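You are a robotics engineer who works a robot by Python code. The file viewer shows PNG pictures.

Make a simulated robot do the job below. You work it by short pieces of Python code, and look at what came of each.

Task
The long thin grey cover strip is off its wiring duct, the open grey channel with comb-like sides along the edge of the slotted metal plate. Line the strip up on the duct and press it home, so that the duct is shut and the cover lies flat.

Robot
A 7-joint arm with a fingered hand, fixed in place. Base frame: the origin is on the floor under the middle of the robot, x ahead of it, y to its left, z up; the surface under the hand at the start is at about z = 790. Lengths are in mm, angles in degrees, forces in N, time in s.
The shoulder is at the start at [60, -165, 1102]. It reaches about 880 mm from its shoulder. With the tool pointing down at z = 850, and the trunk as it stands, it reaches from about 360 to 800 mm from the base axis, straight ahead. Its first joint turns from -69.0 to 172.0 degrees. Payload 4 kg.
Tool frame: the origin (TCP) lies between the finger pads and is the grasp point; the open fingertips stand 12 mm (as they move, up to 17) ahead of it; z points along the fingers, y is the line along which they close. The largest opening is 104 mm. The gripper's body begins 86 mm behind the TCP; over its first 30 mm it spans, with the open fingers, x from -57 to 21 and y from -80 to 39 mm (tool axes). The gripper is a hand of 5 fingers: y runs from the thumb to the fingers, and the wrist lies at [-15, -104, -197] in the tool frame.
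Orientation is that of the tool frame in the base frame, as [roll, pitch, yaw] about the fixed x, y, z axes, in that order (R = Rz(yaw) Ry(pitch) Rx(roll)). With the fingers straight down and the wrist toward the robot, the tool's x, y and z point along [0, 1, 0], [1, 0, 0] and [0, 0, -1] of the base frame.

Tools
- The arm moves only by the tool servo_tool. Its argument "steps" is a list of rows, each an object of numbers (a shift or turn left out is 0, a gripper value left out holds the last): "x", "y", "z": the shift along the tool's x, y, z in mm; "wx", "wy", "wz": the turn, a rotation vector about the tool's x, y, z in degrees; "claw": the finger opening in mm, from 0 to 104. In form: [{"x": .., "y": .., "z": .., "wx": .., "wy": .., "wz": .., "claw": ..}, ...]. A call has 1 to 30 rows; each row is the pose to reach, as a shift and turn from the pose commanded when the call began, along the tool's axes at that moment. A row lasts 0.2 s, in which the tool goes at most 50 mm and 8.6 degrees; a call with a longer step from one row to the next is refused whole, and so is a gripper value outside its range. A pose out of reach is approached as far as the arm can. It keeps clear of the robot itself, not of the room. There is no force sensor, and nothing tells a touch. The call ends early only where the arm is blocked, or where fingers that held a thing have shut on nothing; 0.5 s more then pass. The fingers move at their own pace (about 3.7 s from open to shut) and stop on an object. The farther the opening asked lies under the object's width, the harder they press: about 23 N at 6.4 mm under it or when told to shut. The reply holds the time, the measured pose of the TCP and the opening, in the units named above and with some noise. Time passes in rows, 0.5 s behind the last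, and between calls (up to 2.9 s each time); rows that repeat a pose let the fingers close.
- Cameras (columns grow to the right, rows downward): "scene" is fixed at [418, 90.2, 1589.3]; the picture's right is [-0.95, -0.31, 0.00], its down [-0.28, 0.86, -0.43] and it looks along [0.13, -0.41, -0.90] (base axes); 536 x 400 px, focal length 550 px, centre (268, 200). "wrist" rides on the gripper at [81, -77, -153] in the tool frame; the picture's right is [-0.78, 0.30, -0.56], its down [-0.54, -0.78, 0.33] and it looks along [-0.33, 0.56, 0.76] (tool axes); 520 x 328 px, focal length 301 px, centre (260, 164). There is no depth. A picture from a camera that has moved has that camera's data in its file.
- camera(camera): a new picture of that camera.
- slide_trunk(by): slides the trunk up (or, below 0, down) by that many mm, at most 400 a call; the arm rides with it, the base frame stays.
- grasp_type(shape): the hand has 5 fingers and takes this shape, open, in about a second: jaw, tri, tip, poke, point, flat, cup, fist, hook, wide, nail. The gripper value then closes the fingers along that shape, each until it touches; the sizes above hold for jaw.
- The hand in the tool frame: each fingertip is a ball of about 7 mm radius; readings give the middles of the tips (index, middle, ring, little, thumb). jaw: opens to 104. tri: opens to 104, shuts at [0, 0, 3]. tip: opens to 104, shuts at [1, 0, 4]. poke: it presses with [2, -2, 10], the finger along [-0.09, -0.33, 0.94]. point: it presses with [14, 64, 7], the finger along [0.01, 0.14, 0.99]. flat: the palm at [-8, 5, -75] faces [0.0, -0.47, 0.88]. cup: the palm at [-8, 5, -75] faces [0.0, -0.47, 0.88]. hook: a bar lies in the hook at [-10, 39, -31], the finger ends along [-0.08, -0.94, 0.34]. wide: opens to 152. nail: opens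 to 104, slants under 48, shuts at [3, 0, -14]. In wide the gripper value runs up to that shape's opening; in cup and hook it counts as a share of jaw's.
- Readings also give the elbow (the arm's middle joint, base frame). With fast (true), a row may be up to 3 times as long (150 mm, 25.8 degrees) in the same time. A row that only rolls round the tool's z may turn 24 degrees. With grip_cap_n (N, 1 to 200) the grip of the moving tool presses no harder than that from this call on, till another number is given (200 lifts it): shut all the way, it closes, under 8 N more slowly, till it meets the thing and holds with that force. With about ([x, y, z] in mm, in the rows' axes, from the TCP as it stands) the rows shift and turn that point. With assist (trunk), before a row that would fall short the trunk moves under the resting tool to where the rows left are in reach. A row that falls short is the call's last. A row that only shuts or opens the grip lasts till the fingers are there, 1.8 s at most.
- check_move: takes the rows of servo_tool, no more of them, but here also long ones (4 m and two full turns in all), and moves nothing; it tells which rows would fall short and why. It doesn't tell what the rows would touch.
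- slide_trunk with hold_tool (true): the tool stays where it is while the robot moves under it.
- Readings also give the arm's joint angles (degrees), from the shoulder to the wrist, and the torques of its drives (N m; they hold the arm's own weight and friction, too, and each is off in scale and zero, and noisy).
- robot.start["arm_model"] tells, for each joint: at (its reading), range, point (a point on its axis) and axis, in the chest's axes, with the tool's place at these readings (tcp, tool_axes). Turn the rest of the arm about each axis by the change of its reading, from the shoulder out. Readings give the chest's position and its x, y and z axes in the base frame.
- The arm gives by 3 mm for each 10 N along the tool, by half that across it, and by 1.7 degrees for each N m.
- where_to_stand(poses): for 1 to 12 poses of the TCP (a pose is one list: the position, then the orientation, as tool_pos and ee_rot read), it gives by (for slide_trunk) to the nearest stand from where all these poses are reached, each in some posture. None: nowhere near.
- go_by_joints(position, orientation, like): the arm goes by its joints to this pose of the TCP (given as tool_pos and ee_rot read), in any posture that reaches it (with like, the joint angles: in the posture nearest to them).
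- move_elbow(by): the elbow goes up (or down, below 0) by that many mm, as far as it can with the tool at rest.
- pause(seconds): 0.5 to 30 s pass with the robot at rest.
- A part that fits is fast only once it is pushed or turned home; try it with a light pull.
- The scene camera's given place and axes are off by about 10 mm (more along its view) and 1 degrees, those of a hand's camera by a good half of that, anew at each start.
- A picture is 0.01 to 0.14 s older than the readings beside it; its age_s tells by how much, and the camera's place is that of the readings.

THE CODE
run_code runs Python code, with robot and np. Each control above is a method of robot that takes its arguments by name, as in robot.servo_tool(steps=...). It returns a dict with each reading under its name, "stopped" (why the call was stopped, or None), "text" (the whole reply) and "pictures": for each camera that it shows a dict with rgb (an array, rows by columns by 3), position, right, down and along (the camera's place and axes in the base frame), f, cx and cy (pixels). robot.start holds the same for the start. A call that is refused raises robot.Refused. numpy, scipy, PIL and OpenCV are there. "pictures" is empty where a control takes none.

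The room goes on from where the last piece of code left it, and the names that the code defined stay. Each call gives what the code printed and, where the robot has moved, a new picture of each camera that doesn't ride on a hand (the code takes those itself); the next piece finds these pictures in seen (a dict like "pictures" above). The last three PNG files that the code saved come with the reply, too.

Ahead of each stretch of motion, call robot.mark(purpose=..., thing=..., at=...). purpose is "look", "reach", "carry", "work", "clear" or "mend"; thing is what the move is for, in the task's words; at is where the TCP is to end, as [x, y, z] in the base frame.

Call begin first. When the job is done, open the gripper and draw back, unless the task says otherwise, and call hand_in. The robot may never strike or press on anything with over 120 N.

Request:
begin()

```text
The code runs in /workdir/runs/start0.
clock: 0.0
tool_pos: [584.9, -222.5, 1008.4]
ee_rot: [-179.9, -0.1, 89.9]
opening: 103.7
shape: jaw
fingertips: [[6.0, 58.3, 3.4], [-11.5, 59.4, 4.0], [-28.5, 59.4, -0.1], [-42.9, 56.9, -19.3], [-0.5, -59.0, 1.1]]
joint angles: [76.1, 53.8, -52.6, 104.3, -118.4, 90.1, -139.2]
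joint torques: [12.83, 1.77, 9.62, 2.58, -0.55, -0.74, 0.02]
elbow: [268.8, -429.3, 1065.2]
trunk travel left (down, up): [-597.0, 313.0]
chest position: [2.2, -2.8, 1103.4]
chest axes: [[1.0, -0.0004, -0.0026], [0.0004, 1.0, 0.0031], [0.0026, -0.0031, 1.0]]
at 0 s; pictures: scene
```

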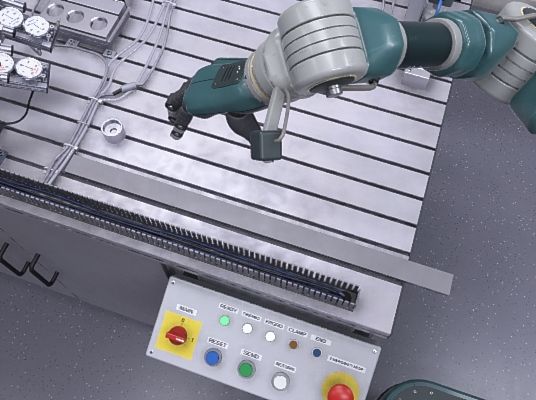

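```python
from PIL import Image
import cv2
print(robot.start.keys())
print(robot.start['arm_model'])
r=robot.camera(camera='scene'); S0=r['pictures']['scene']
r=robot.camera(camera='wrist'); W0=r['pictures']['wrist']
for p in (S0,W0): print({k:v for k,v in p.items() if k!='rgb'})
def save(p,name,s=3,box=None):
    im=Image.fromarray(np.asarray(p['rgb']).astype(np.uint8))
    if box: im=im.crop(box)
    im.resize((im.width*s,im.height*s),Image.BICUBIC).save(name)
save(S0,'s0.png');save(W0,'w0.png')
```

```text
dict_keys(['stopped', 'text', 'clock', 'tool_pos', 'ee_rot', 'opening', 'shape', 'fingertips', 'joint angles', 'joint torques', 'elbow', 'trunk travel left (down, up)', 'chest position', 'chest axes', 'pictures', 'arm_model'])
{'at': [76.09, 53.76, -52.63, 104.31, -118.35, 90.13, -139.15], 'range': [[-66.0, 170.0], [-23.0, 147.0], [-147.0, 147.0], [2.0, 144.0], [-164.0, 164.0], [-115.0, 115.0], [-172.0, 172.0]], 'point': [[57.2, -91.6, 0.3], [57.2, -161.6, 0.6], [115.7, -243.9, -13.5], [267.7, -426.6, -37.7], [344.2, -372.7, 8.5], [475.1, -230.0, 107.8], [508.3, -230.2, 64.0]], 'axis': [[0.0, -1.0, 0.0031], [-0.2379, -0.003, -0.9713], [0.5741, -0.807, -0.1381], [-0.2865, -0.3561, 0.8895], [0.6013, 0.6559, 0.4563], [-0.5204, 0.7548, -0.3993], [0.605, -0.0042, -0.7963]], 'slides': [False, False, False, False, False, False, False], 'tcp': [580.3, -216.0, -89.1], 'tool_axes': [[0.0005, 1.0, -0.0049], [1.0, -0.0005, 0.0039], [0.0039, -0.0049, -1.0]]}
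{'position': array([ 418. ,   90.2, 1589.3]), 'right': array([-0.9506, -0.3103,  0.    ]), 'down': array([-0.2795,  0.8564, -0.4341]), 'along': array([ 0.1347, -0.4126, -0.9009]), 'f': 549.5, 'cx': 268.0, 'cy': 200.0, 'age_s': 0.058}
{'position': array([ 508.7, -140.3, 1159.7]), 'right': array([ 0.2957, -0.7778,  0.5546]), 'down': array([-0.7779, -0.5331, -0.3328]), 'along': array([ 0.5544, -0.333 , -0.7626]), 'f': 300.8, 'cx': 260.0, 'cy': 164.0, 'age_s': 0.038}
at 0 s; pictures: s0.png, w0.png
```

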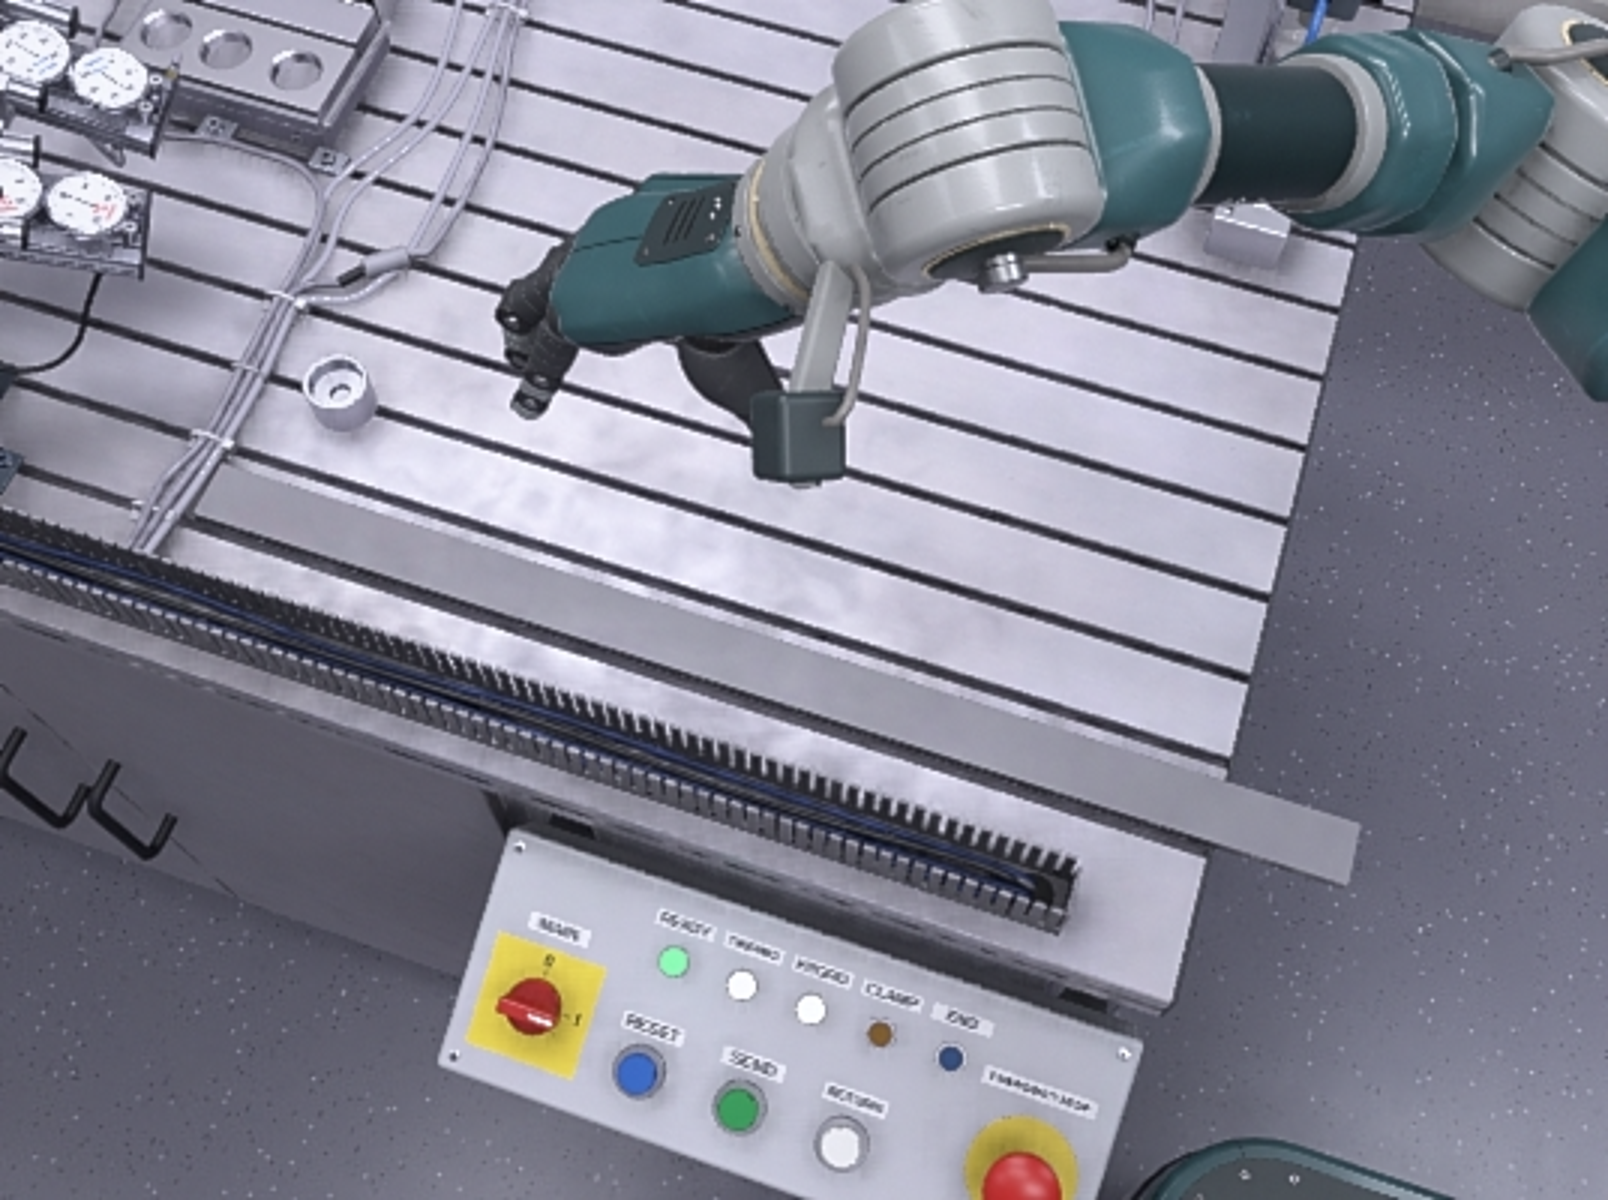

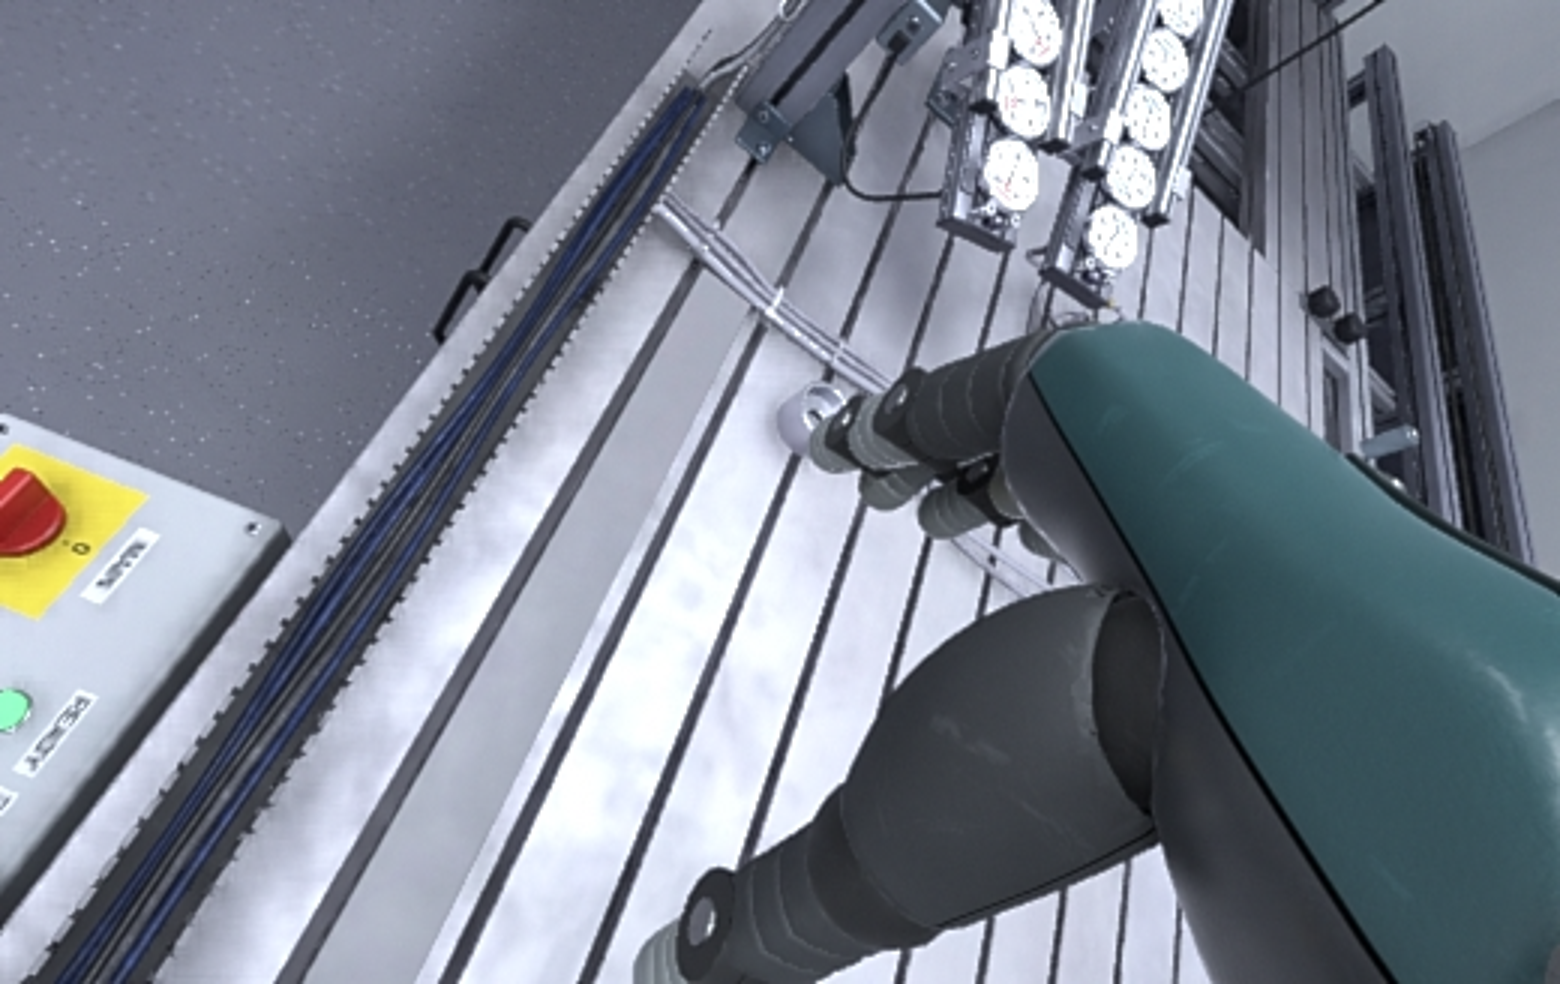

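```python
def grab(cam,n=6):
    ps=[robot.camera(camera=cam)['pictures'][cam] for _ in range(n)]
    p=dict(ps[-1]); p['rgb']=np.mean([np.asarray(q['rgb'],float) for q in ps],0)
    for k in ('position','right','down','along'): p[k]=np.mean([q[k] for q in ps],0)
    return p
S0=grab('scene',10);W0=grab('wrist',10)
def ray(p,u,v):
    d=p['along']+p['right']*(u-p['cx'])/p['f']+p['down']*(v-p['cy'])/p['f']; return d/np.linalg.norm(d)
def bp(p,u,v,z):
    d=ray(p,u,v); return p['position']+d*(z-p['position'][2])/d[2]
def pj(p,X):
    X=np.asarray(X,float)-p['position']; z=X@p['along']
    return np.stack([p['cx']+p['f']*(X@p['right'])/z,p['cy']+p['f']*(X@p['down'])/z],-1)
def ortho(p,z,x0,x1,y0,y1,s=2,grid=50):
    xs=np.arange(x0,x1,1/s);ys=np.arange(y1,y0,-1/s)
    X,Y=np.meshgrid(xs,ys)
    uv=pj(p,np.stack([X,Y,np.full_like(X,z)],-1)).astype(np.float32)
    im=cv2.remap(np.asarray(p['rgb'],np.float32),uv[...,0]-.5,uv[...,1]-.5,cv2.INTER_CUBIC).clip(0,255).astype(np.uint8).copy()
    if grid:
        for x in np.arange(np.ceil(x0/grid)*grid,x1,grid):
            c=int((x-x0)*s);cv2.line(im,(c,0),(c,12),(255,0,0),1);cv2.putText(im,str(int(x)),(c+2,24),0,.4,(255,0,0))
            for y in np.arange(np.ceil(y0/grid)*grid,y1,grid):
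                cv2.drawMarker(im,(c,int((y1-y)*s)),(255,0,0),0,5)
        for y in np.arange(np.ceil(y0/grid)*grid,y1,grid):
            c=int((y1-y)*s);cv2.putText(im,str(int(y)),(2,c),0,.4,(255,0,0))
    return im
Image.fromarray(ortho(S0,790,150,1050,-450,100)).save('a.png')
Image.fromarray(ortho(W0,790,150,1050,-450,100)).save('b.png')
save(S0,'c.png',8,(300,220,480,350))
```

```text
at 0 s; pictures: a.png, b.png, c.png
```

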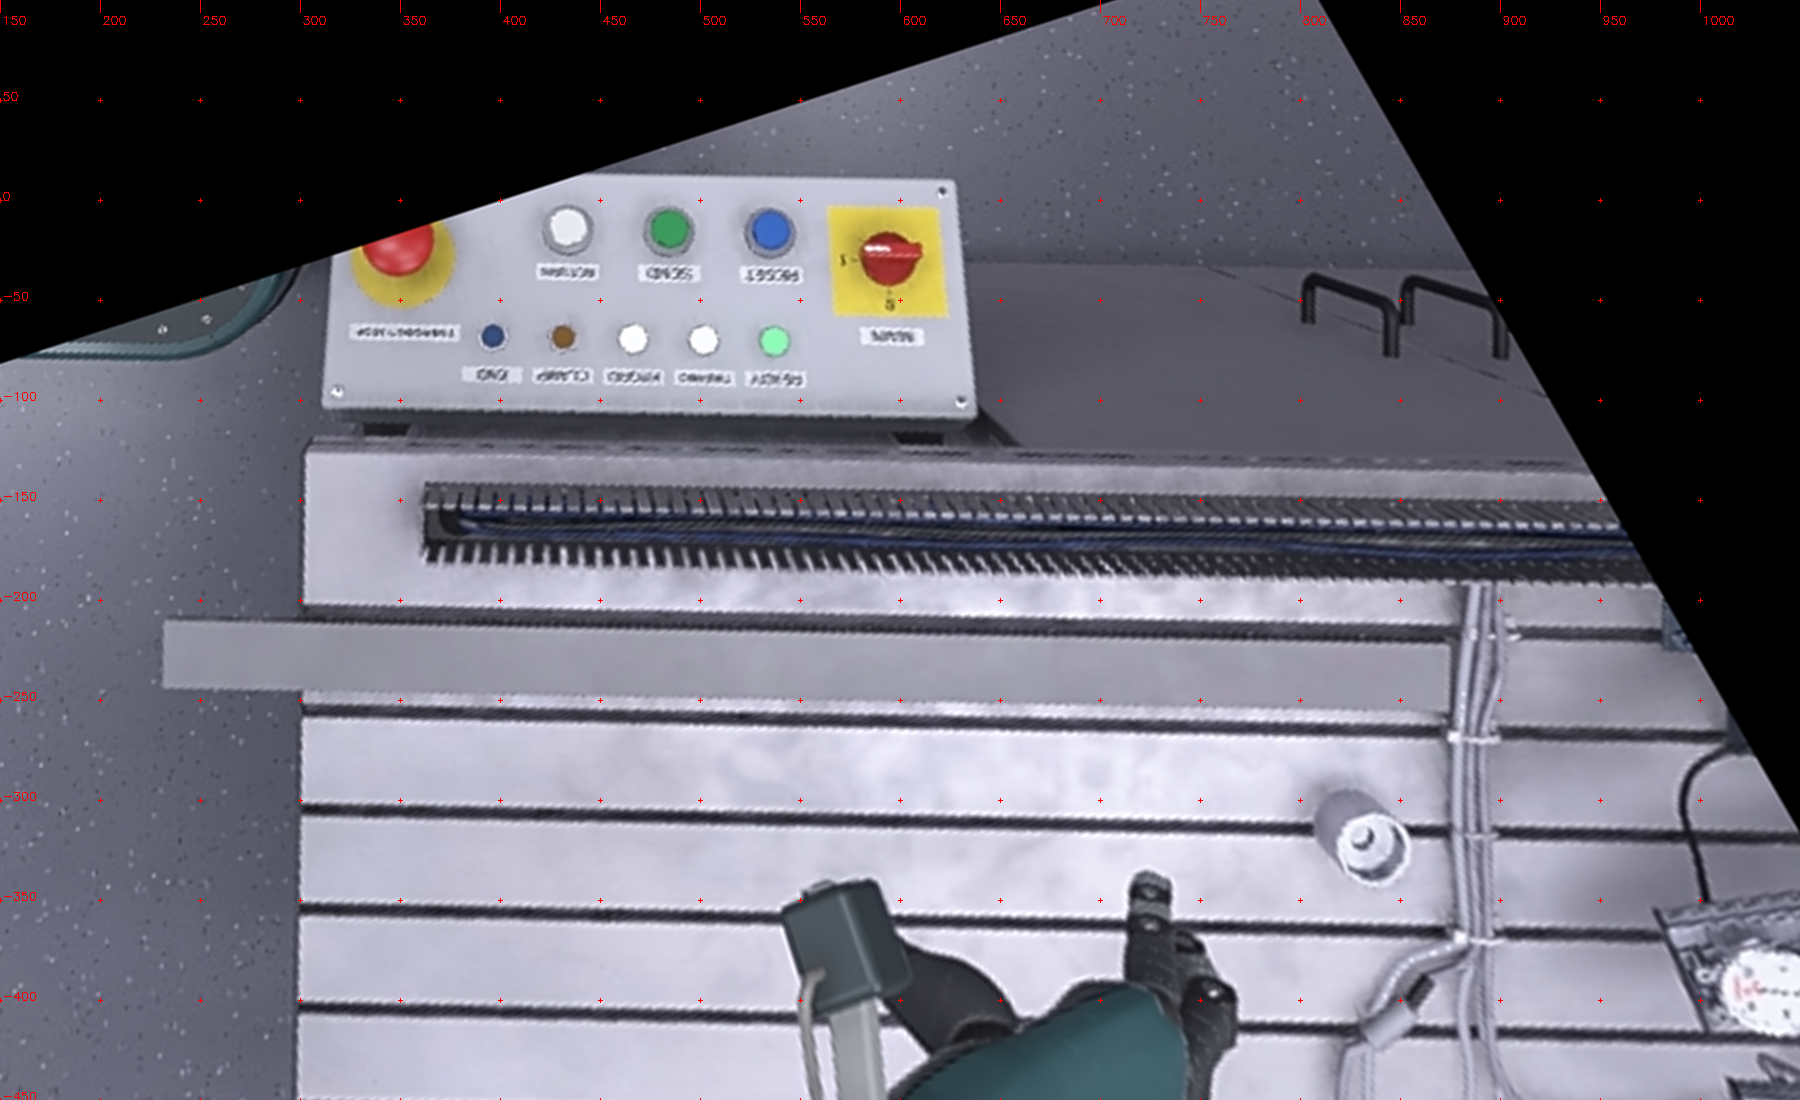

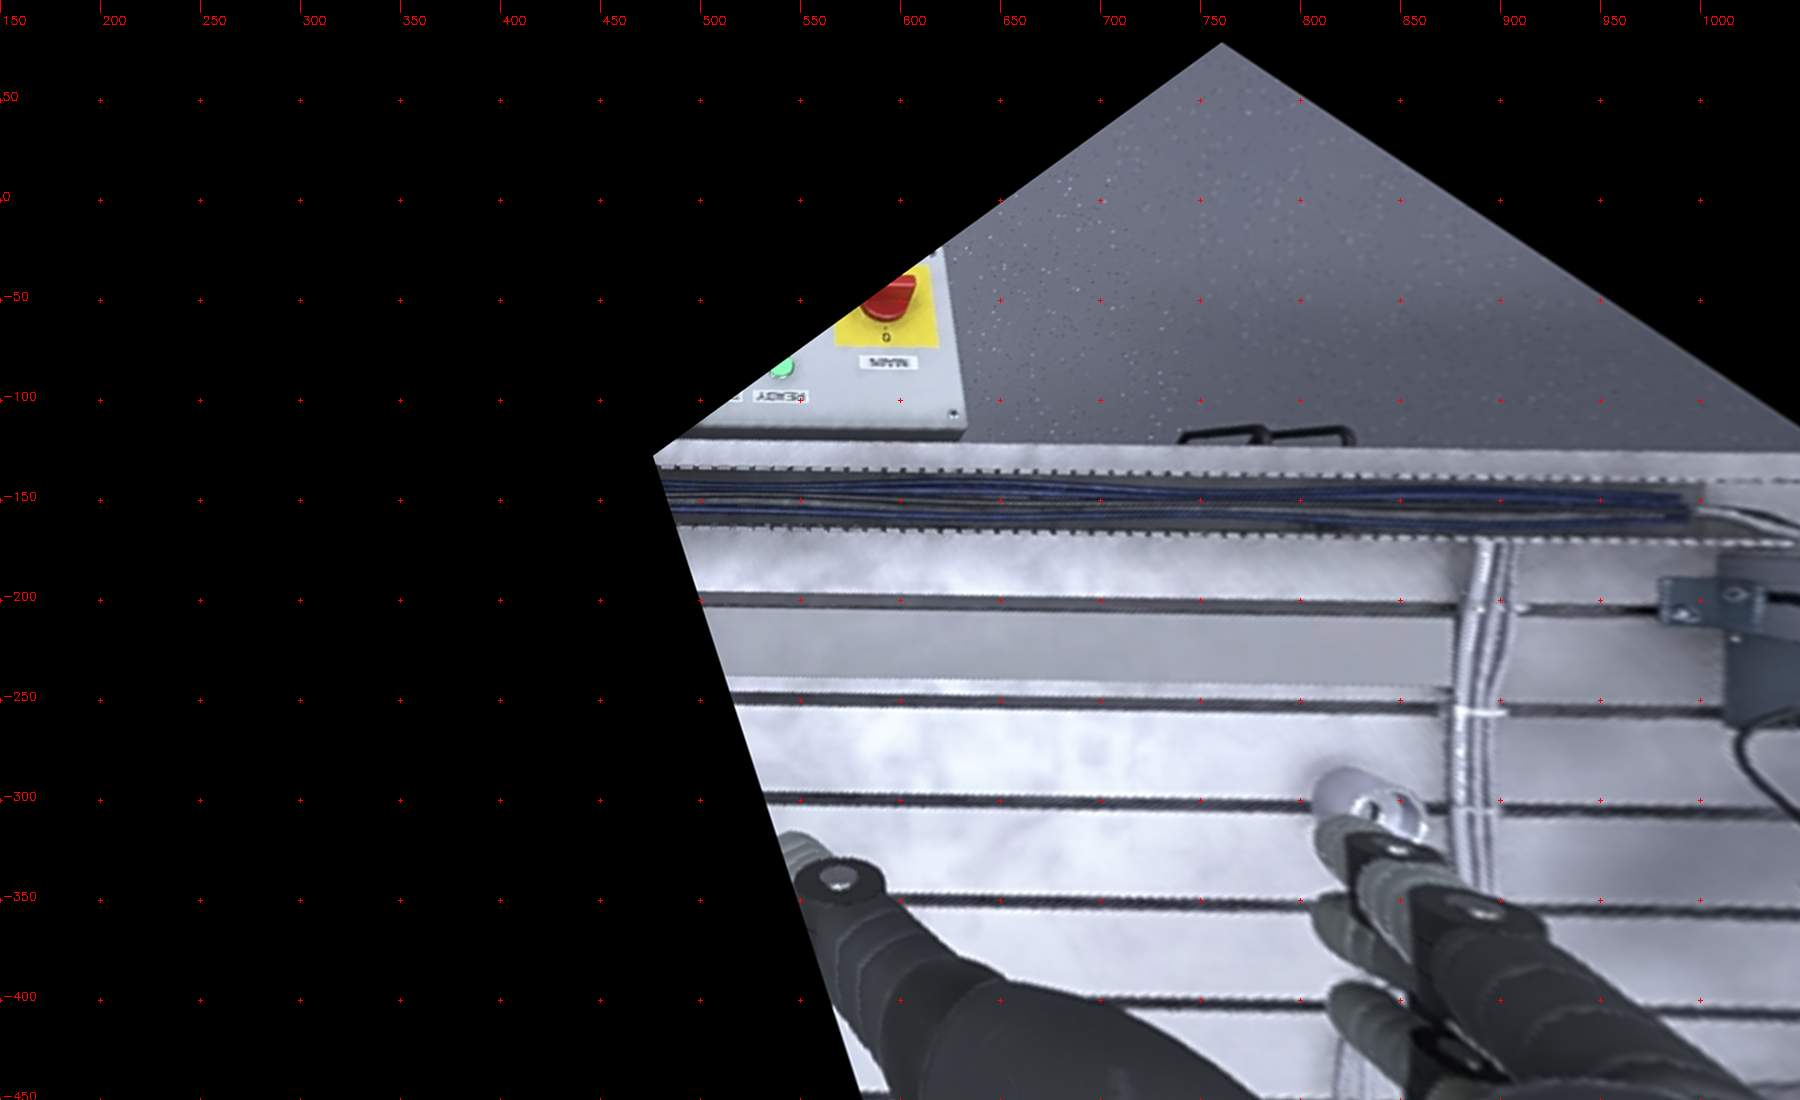

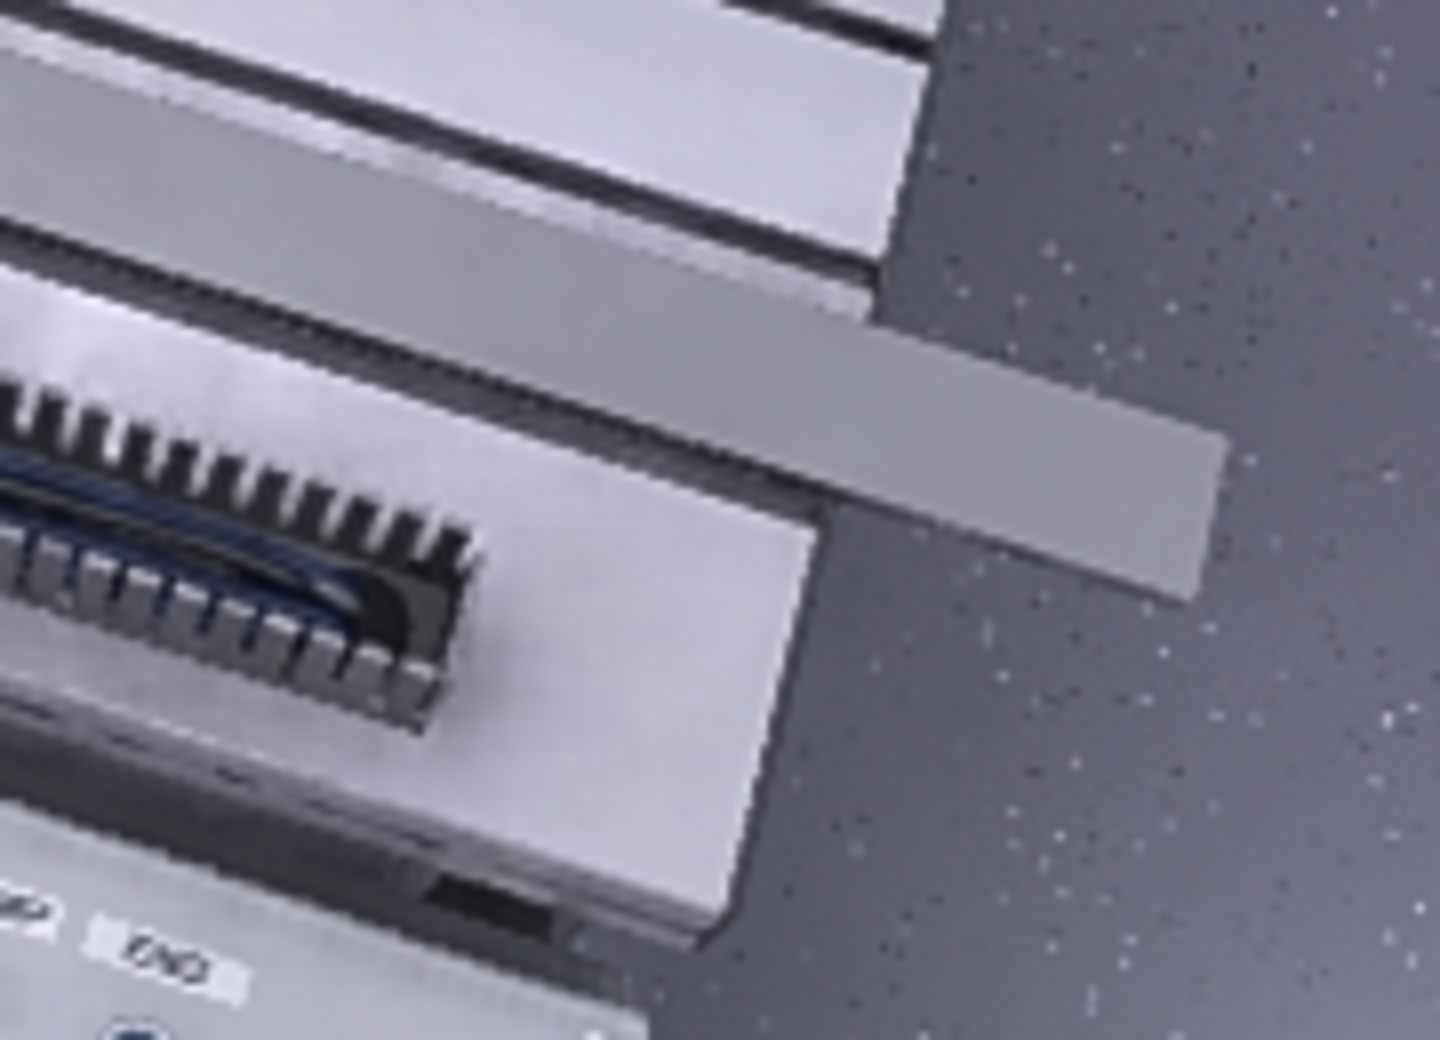

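```python
import matplotlib
```

```text
Traceback (most recent call last):
  File "code3", line 2, in <module>
    import matplotlib
ModuleNotFoundError: No module named 'matplotlib'
at 0 s; pictures: none, as the robot has not moved
```

```python
from scipy.spatial.transform import Rotation as Rot
from scipy.ndimage import map_coordinates
def samp(p,P):
    uv=pj(p,P); g=np.asarray(p['rgb'],float).mean(-1)
    return map_coordinates(g,[uv[...,1]-.5,uv[...,0]-.5],order=3,mode='nearest')
def prof(p,z,x0,x1,ys,slope):
    xs=np.arange(x0,x1,.5);X,Y=np.meshgrid(xs,ys);Y=Y+slope*(X-(x0+x1)/2)
    return samp(p,np.stack([X,Y,np.full_like(X,z)],-1)).mean(1)
ys=np.arange(-195,-265,-.5)
a=prof(S0,790,240,295,ys,-.021);b=prof(S0,790,310,400,ys,-.021);c=prof(W0,790,530,620,ys+5,-.013)
for i,y in enumerate(ys): print(y,int(a[i]),int(b[i]),'|',y+5,int(c[i]))
for yaw in (180,):
  for P in ([553,-222,802],[682,-150,830],[400,-148,830],[800,-152,830],[850,-152,830]):
    print(P,robot.where_to_stand(poses=[P+[180,0,yaw]])['text'])
save(W0,'c.png',10,(190,0,300,120))
```

```text
-195.0 95 193 | -190.0 214
-195.5 95 193 | -190.5 214
-196.0 95 193 | -191.0 214
-196.5 95 193 | -191.5 214
-197.0 96 193 | -192.0 214
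-197.5 96 193 | -192.5 215
-198.0 96 193 | -193.0 216
-198.5 96 193 | -193.5 217
-199.0 96 193 | -194.0 218
-199.5 96 194 | -194.5 222
-200.0 96 196 | -195.0 227
-200.5 96 201 | -195.5 224
-201.0 96 206 | -196.0 199
-201.5 96 204 | -196.5 153
-202.0 97 190 | -197.0 111
-202.5 97 163 | -197.5 91
-203.0 98 131 | -198.0 89
-203.5 98 102 | -198.5 93
-204.0 97 85 | -199.0 96
-204.5 97 79 | -199.5 97
-205.0 97 80 | -200.0 97
-205.5 97 83 | -200.5 98
-206.0 98 82 | -201.0 98
-206.5 98 80 | -201.5 97
-207.0 97 77 | -202.0 93
-207.5 93 74 | -202.5 83
-208.0 87 72 | -203.0 72
-208.5 81 70 | -203.5 71
-209.0 78 65 | -204.0 92
-209.5 83 58 | -204.5 130
-210.0 95 51 | -205.0 164
-210.5 113 49 | -205.5 181
-211.0 132 55 | -206.0 182
-211.5 148 71 | -206.5 179
-212.0 156 96 | -207.0 177
-212.5 158 124 | -207.5 177
-213.0 156 146 | -208.0 177
-213.5 153 160 | -208.5 177
-214.0 152 163 | -209.0 177
-214.5 151 160 | -209.5 177
-215.0 151 156 | -210.0 177
-215.5 151 153 | -210.5 178
-216.0 151 152 | -211.0 178
-216.5 151 153 | -211.5 178
-217.0 151 153 | -212.0 178
-217.5 151 153 | -212.5 178
-218.0 151 153 | -213.0 178
-218.5 151 153 | -213.5 178
-219.0 151 153 | -214.0 178
-219.5 151 153 | -214.5 178
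-220.0 151 153 | -215.0 177
-220.5 151 153 | -215.5 177
-221.0 151 153 | -216.0 177
-221.5 151 153 | -216.5 177
-222.0 151 153 | -217.0 176
-222.5 151 153 | -217.5 176
-223.0 151 153 | -218.0 176
-223.5 151 153 | -218.5 176
-224.0 151 153 | -219.0 176
-224.5 151 153 | -219.5 175
-225.0 151 153 | -220.0 175
-225.5 151 153 | -220.5 175
-226.0 151 153 | -221.0 175
-226.5 151 153 | -221.5 174
-227.0 151 153 | -222.0 174
-227.5 151 153 | -222.5 174
-228.0 151 153 | -223.0 174
-228.5 151 153 | -223.5 174
-229.0 151 153 | -224.0 173
-229.5 151 153 | -224.5 173
-230.0 151 153 | -225.0 173
-230.5 151 153 | -225.5 173
-231.0 151 153 | -226.0 173
-231.5 151 153 | -226.5 172
-232.0 151 153 | -227.0 172
-232.5 151 153 | -227.5 172
-233.0 151 153 | -228.0 172
-233.5 151 153 | -228.5 172
-234.0 150 153 | -229.0 171
-234.5 150 153 | -229.5 171
-235.0 150 153 | -230.0 171
-235.5 150 153 | -230.5 170
-236.0 150 153 | -231.0 170
-236.5 150 153 | -231.5 170
-237.0 150 152 | -232.0 170
-237.5 150 152 | -232.5 170
-238.0 150 152 | -233.0 169
-238.5 150 153 | -233.5 169
-239.0 150 153 | -234.0 169
-239.5 150 153 | -234.5 169
-240.0 150 153 | -235.0 169
-240.5 150 153 | -235.5 168
-241.0 150 153 | -236.0 168
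-241.5 151 153 | -236.5 167
-242.0 153 153 | -237.0 165
-242.5 156 153 | -237.5 162
-243.0 156 153 | -238.0 163
-243.5 152 152 | -238.5 175
-244.0 140 151 | -239.0 195
-244.5 124 150 | -239.5 211
-245.0 108 150 | -240.0 217
-245.5 96 153 | -240.5 215
-246.0 90 159 | -241.0 213
-246.5 90 167 | -241.5 213
-247.0 91 175 | -242.0 213
-247.5 93 180 | -242.5 214
-248.0 94 182 | -243.0 215
-248.5 95 181 | -243.5 216
-249.0 95 180 | -244.0 219
-249.5 94 181 | -244.5 224
-250.0 94 184 | -245.0 228
-250.5 95 189 | -245.5 217
-251.0 95 190 | -246.0 183
-251.5 95 183 | -246.5 135
-252.0 95 166 | -247.0 93
-252.5 95 139 | -247.5 69
-253.0 95 109 | -248.0 63
-253.5 95 84 | -248.5 66
-254.0 96 68 | -249.0 70
-254.5 95 62 | -249.5 72
-255.0 95 61 | -250.0 72
-255.5 95 62 | -250.5 72
-256.0 95 61 | -251.0 70
-256.5 95 59 | -251.5 69
-257.0 95 57 | -252.0 76
-257.5 95 59 | -252.5 99
-258.0 95 70 | -253.0 139
-258.5 95 90 | -253.5 187
-259.0 95 119 | -254.0 226
-259.5 95 152 | -254.5 244
-260.0 95 182 | -255.0 244
-260.5 94 204 | -255.5 240
-261.0 93 215 | -256.0 236
-261.5 93 216 | -256.5 235
-262.0 92 213 | -257.0 235
-262.5 92 208 | -257.5 234
-263.0 92 206 | -258.0 233
-263.5 93 205 | -258.5 233
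-264.0 93 205 | -259.0 233
-264.5 94 205 | -259.5 233
[553, -222, 802] by: -100.0
[682, -150, 830] by: None
[400, -148, 830] by: 0.0
[800, -152, 830] by: None
[850, -152, 830] by: None
at 0 s; pictures: scene, c.png
```

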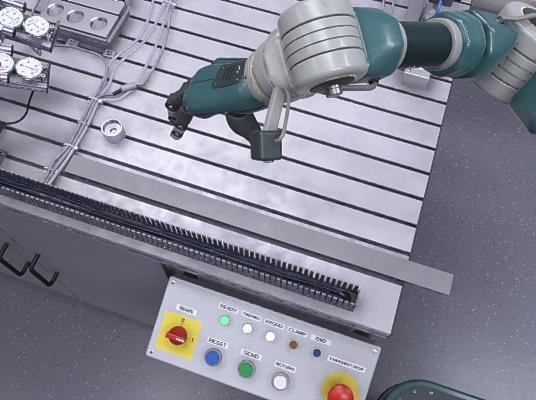

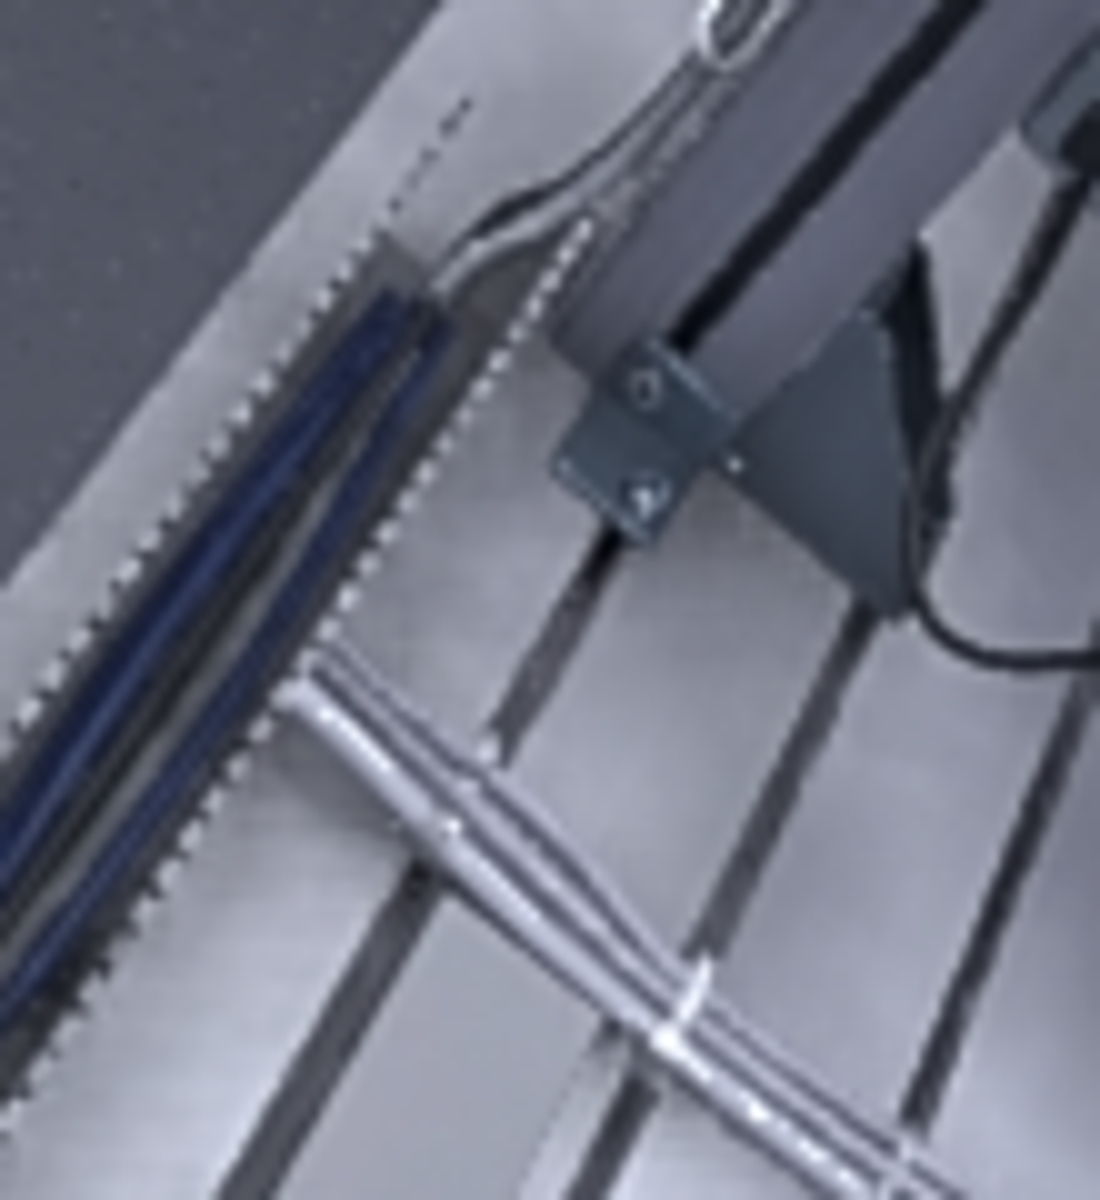

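```python
from scipy.optimize import least_squares
AM=robot.start['arm_model'];Q0=np.array(AM['at']);RG=np.array(AM['range'])
CH=np.array(robot.start['chest position']);CA=np.array(robot.start['chest axes']).T
def fk(q,dz=0):
    R=np.eye(3);t=np.zeros(3);el=None
    for i in range(7):
        a=np.array(AM['axis'][i]);a/=np.linalg.norm(a);p=np.array(AM['point'][i])
        if i==3: el=R@p+t
        Ri=Rot.from_rotvec(a*np.radians(q[i]-Q0[i])).as_matrix()
        t=t+R@(p-Ri@p);R=R@Ri
    P=R@np.array(AM['tcp'])+t;RR=R@np.array(AM['tool_axes']).T
    return CA@P+CH+[0,0,dz],CA@RR,CA@el+CH+[0,0,dz]
def E(r): return Rot.from_euler('xyz',r,degrees=True).as_matrix()
def eul(R): return Rot.from_matrix(R).as_euler('xyz',degrees=True)
def ik(P,R,q0,dz=0):
    def f(q):
        p,r,_=fk(q,dz);return np.r_[p-P,300*Rot.from_matrix(r@R.T).as_rotvec(),.01*(q-q0)]
    s=least_squares(f,np.clip(q0,RG[:,0]+1,RG[:,1]-1),bounds=(RG[:,0],RG[:,1]));return s.x,np.linalg.norm(s.fun[:6])
print(fk(Q0))
np.set_printoptions(precision=2,suppress=True,linewidth=160)
for yaw in (180,0):
  for dz in (0,-100):
    q=Q0.copy()
    for s in np.linspace(0,1,10): q,e=ik(np.array([585,-222,1008])*(1-s)+s*np.array([540,-220,802]),E([180,0,90+(yaw-90)*s]),q,dz)
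    print(yaw,dz,'grasp',q,round(e,1),fk(q,dz)[2])
    for x in (620,650,670,682):
        q,e=ik(np.array([x,-150,835]),E([180,0,yaw]),q,dz);print('   ',x,q,round(e,1), robot.where_to_stand(poses=[[x,-150,835,180,0,yaw]])['text'])
P0=np.array(robot.start['tool_pos']);R0=E(robot.start['ee_rot'])
def row(Pc,Rc,P,R,claw=None):
    d=Rc.T@(np.array(P)-Pc);w=np.degrees(Rot.from_matrix(Rc.T@R).as_rotvec())
    o=dict(x=d[0],y=d[1],z=d[2],wx=w[0],wy=w[1],wz=w[2]);o={k:round(float(v),3) for k,v in o.items()}
    if claw is not None:o['claw']=float(claw)
    return o
for yaw in (179.3,-.7):
  for x in (500,530,553):
    print(yaw,x,robot.check_move(steps=[row(P0,R0,P,E([180,0,yaw])) for P in ([x,-220,880],[x,-220,802],[x,-220,850],[x+130,-150,850],[x+130,-150,825])])['text'])
```

```text
(array([ 582.18194, -218.75591, 1012.12162]), array([[ 8.87260000e-04,  1.00000994e+00,  1.29804000e-03],
       [ 1.00001499e+00, -9.12090000e-04, -1.80156000e-03],
       [-1.80130000e-03,  1.29845000e-03, -1.00002533e+00]]), array([ 269.63134, -429.39021, 1063.68152]))
180 0 grasp [ 110.16   49.64 -147.    111.24 -126.95    7.5  -172.  ] 161.2 [ 279.39 -416.62 1166.28]
    620 [ 113.81   36.95 -147.    103.57 -115.86    2.77 -172.  ] 164.0 by: 0.0
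    650 [ 112.45   35.19 -147.     99.16 -115.85    0.45 -172.  ] 173.5 by: 0.0
    670 [  81.69   11.8  -147.      2.   -164.    -91.02 -104.2 ] 62.6 by: None
    682 [  81.84   11.64 -147.      2.   -164.    -89.96 -104.26] 60.2 by: None
180 -100 grasp [ 125.48   49.55 -147.    120.59 -114.97   17.68 -172.  ] 188.9 [ 255.26 -416.22 1122.45]
    620 [ 126.58   37.55 -147.    110.7  -107.47    8.45 -172.  ] 189.2 by: 0.0
    650 [ 124.78   35.94 -147.    106.36 -108.06    6.14 -172.  ] 198.0 by: 0.0
    670 [ 123.56   34.87 -147.    103.43 -108.42    4.61 -172.  ] 204.1 by: None
    682 [ 122.82   34.22 -147.    101.66 -108.62    3.71 -172.  ] 207.8 by: None
0 0 grasp [  74.37   39.27  -85.75   93.97 -124.99  115.    -39.38] 0.0 [ 325.23 -364.39 1030.41]
    620 [  80.07   21.63  -85.61   70.23 -124.97  114.54  -46.81] 0.0 by: 0.0
    650 [  81.21   17.28  -86.46   59.82 -126.1   110.98  -52.03] 0.0 by: 0.0
    670 [  81.91   13.73  -87.02   51.64 -126.81  108.21  -55.93] 0.0 by: 0.0
    682 [  82.31   11.21  -87.36   45.97 -127.22  106.31  -58.55] 0.0 by: 0.0
0 -100 grasp [  95.79   40.19  -98.63   96.81 -107.93  115.    -37.8 ] 0.0 [ 330.59 -368.91 1027.79]
    620 [  97.49   21.95  -97.7    71.46 -107.73  114.8   -46.41] 0.0 by: 0.0
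    650 [  97.24   17.6   -98.68   61.19 -109.28  112.14  -52.26] 0.0 by: 0.0
    670 [  96.91   14.12  -99.35   53.19 -110.24  110.13  -56.62] 0.0 by: 0.0
    682 [  96.62   11.68  -99.78   47.69 -110.81  108.78  -59.54] 0.0 by: 0.0
179.3 500 would fall short: row 1, 2, 3, 4, 5 (row 1: joint 7 at its end (1 is at the shoulder); short by 99.0 mm and 58.0 degrees; another posture of the arm reaches the last pose; with assist the robot looks for a place from which the rows are in reach)
fingertips at the last pose, as now bent (base frame): [[624.0, -91.0, 823.0], [641.0, -90.0, 822.0], [658.0, -90.0, 826.0], [673.0, -92.0, 845.0], [629.0, -208.0, 824.0]]
179.3 530 would fall short: row 1, 2, 3, 4, 5 (row 1: joint 7 at its end (1 is at the shoulder); short by 92.0 mm and 59.0 degrees; another posture of the arm reaches the last pose; with assist the robot looks for a place from which the rows are in reach)
fingertips at the last pose, as now bent (base frame): [[654.0, -91.0, 823.0], [671.0, -90.0, 822.0], [688.0, -90.0, 826.0], [703.0, -92.0, 845.0], [659.0, -208.0, 824.0]]
179.3 553 would fall short: row 1, 2, 3, 4, 5 (row 1: joint 7 at its end (1 is at the shoulder); short by 88.0 mm and 59.0 degrees; another posture of the arm reaches the last pose; with assist the robot looks for a place from which the rows are in reach)
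fingertips at the last pose, as now bent (base frame): [[677.0, -91.0, 823.0], [694.0, -90.0, 822.0], [711.0, -90.0, 826.0], [726.0, -92.0, 845.0], [682.0, -208.0, 824.0]]
-0.7 500 every row is in reach
fingertips at the last pose, as now bent (base frame): [[635.0, -207.0, 823.0], [618.0, -208.0, 822.0], [601.0, -208.0, 826.0], [586.0, -205.0, 845.0], [630.0, -90.0, 824.0]]
-0.7 530 every row is in reach
fingertips at the last pose, as now bent (base frame): [[665.0, -207.0, 823.0], [648.0, -208.0, 822.0], [631.0, -208.0, 826.0], [616.0, -205.0, 845.0], [660.0, -90.0, 824.0]]
-0.7 553 every row is in reach
fingertips at the last pose, as now bent (base frame): [[688.0, -207.0, 823.0], [671.0, -208.0, 822.0], [654.0, -207.0, 826.0], [639.0, -205.0, 845.0], [683.0, -90.0, 824.0]]
at 0 s; pictures: scene
```

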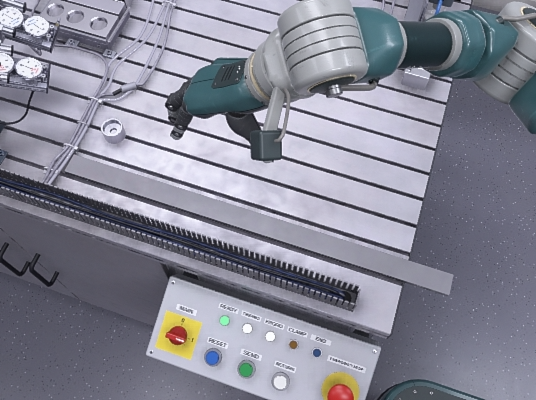

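```python
from scipy.spatial.transform import Slerp
Pc=np.array([584.9,-222.5,1008.4]);Rc=E([180,0,90])
LOG=[]
def show(r):
    print('t',r['clock'],'stop',r['stopped'],'pos',r['tool_pos'],'rot',r['ee_rot'],'open',r['opening'],'\n cmd',Pc,eul(Rc),'\n q',r['joint angles'],'\n tq',r['joint torques'],'\n tips',r['fingertips'],'chest',r['chest position'])
def run(poses,claws=None,quiet=False,**kw):
    global Pc,Rc,last
    if claws is None or np.isscalar(claws): claws=[claws]*len(poses)
    r=robot.servo_tool(steps=[row(Pc,Rc,P,R,c) for (P,R),c in zip(poses,claws)],**kw)
    Pc=np.array(poses[-1][0],float);Rc=poses[-1][1];last=r;LOG.append((Pc.copy(),Rc.copy(),{k:v for k,v in r.items() if k!='pictures'}))
    if not quiet: show(r)
    if r['stopped']: print(r['text'])
    return r
def seg(Pa,Ra,Pb,Rb,n):
    sl=Slerp([0,1],Rot.from_matrix([Ra,Rb]))
    return [(np.array(Pa)*(1-s)+np.array(Pb)*s,sl(s).as_matrix()) for s in np.linspace(0,1,n+1)[1:]]
def go(P,R=None,n=3,claw=None,**kw): return run(seg(Pc,Rc,P,Rc if R is None else R,n),claw,**kw)
robot.mark(purpose='reach',thing='cover strip',at=[551,-220,806])
r=robot.grasp_type(shape='tri');print(r['text'])
r=go([551,-220,915],E([180,0,-.7]),n=12,claw=50)
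W1=grab('wrist',10);S1=grab('scene',10)
save(W1,'w.png');Image.fromarray(ortho(W1,790,150,1050,-450,100)).save('b.png')
```

```text
clock: 0.9
tool_pos: [585.3, -222.0, 1008.2]
ee_rot: [-179.9, -0.1, 89.9]
opening: 102.2
shape: tri
fingertips: [[8.8, 56.7, 3.1], [-9.0, 59.0, 4.3], [-24.6, -6.7, -50.5], [-36.1, -9.8, -55.2], [-0.5, -59.0, 1.1]]
joint angles: [76.1, 53.7, -52.7, 104.2, -118.4, 90.1, -139.1]
joint torques: [12.47, 1.45, 9.49, 2.28, -0.53, -0.75, 0.0]
elbow: [268.9, -431.1, 1063.2]
trunk travel left (down, up): [-597.0, 313.0]
chest position: [2.2, -2.7, 1103.4]
chest axes: [[1.0, 0.0001, -0.0026], [-0.0001, 1.0, 0.003], [0.0026, -0.003, 1.0]]
t 4.5 stop None pos [550.7, -219.5, 917.2] rot [-179.8, 0.1, -0.7] open 49.3 
 cmd [ 551. -220.  915.] [180.    0.   -0.7] 
 q [98.5, 38.7, -99.5, 94.7, -105.8, 115.5, -38.3] 
 tq [14.26, -0.44, 9.35, 0.7, -0.43, 1.07, 0.03] 
 tips [[10.1, 32.2, 4.2], [-8.4, 33.2, 5.0], [-24.2, -7.0, -55.6], [-35.8, -8.2, -61.9], [0.0, -32.7, 3.0]] chest [3.3, -2.2, 1102.0]
at 4 s; pictures: scene, w.png, b.png
```

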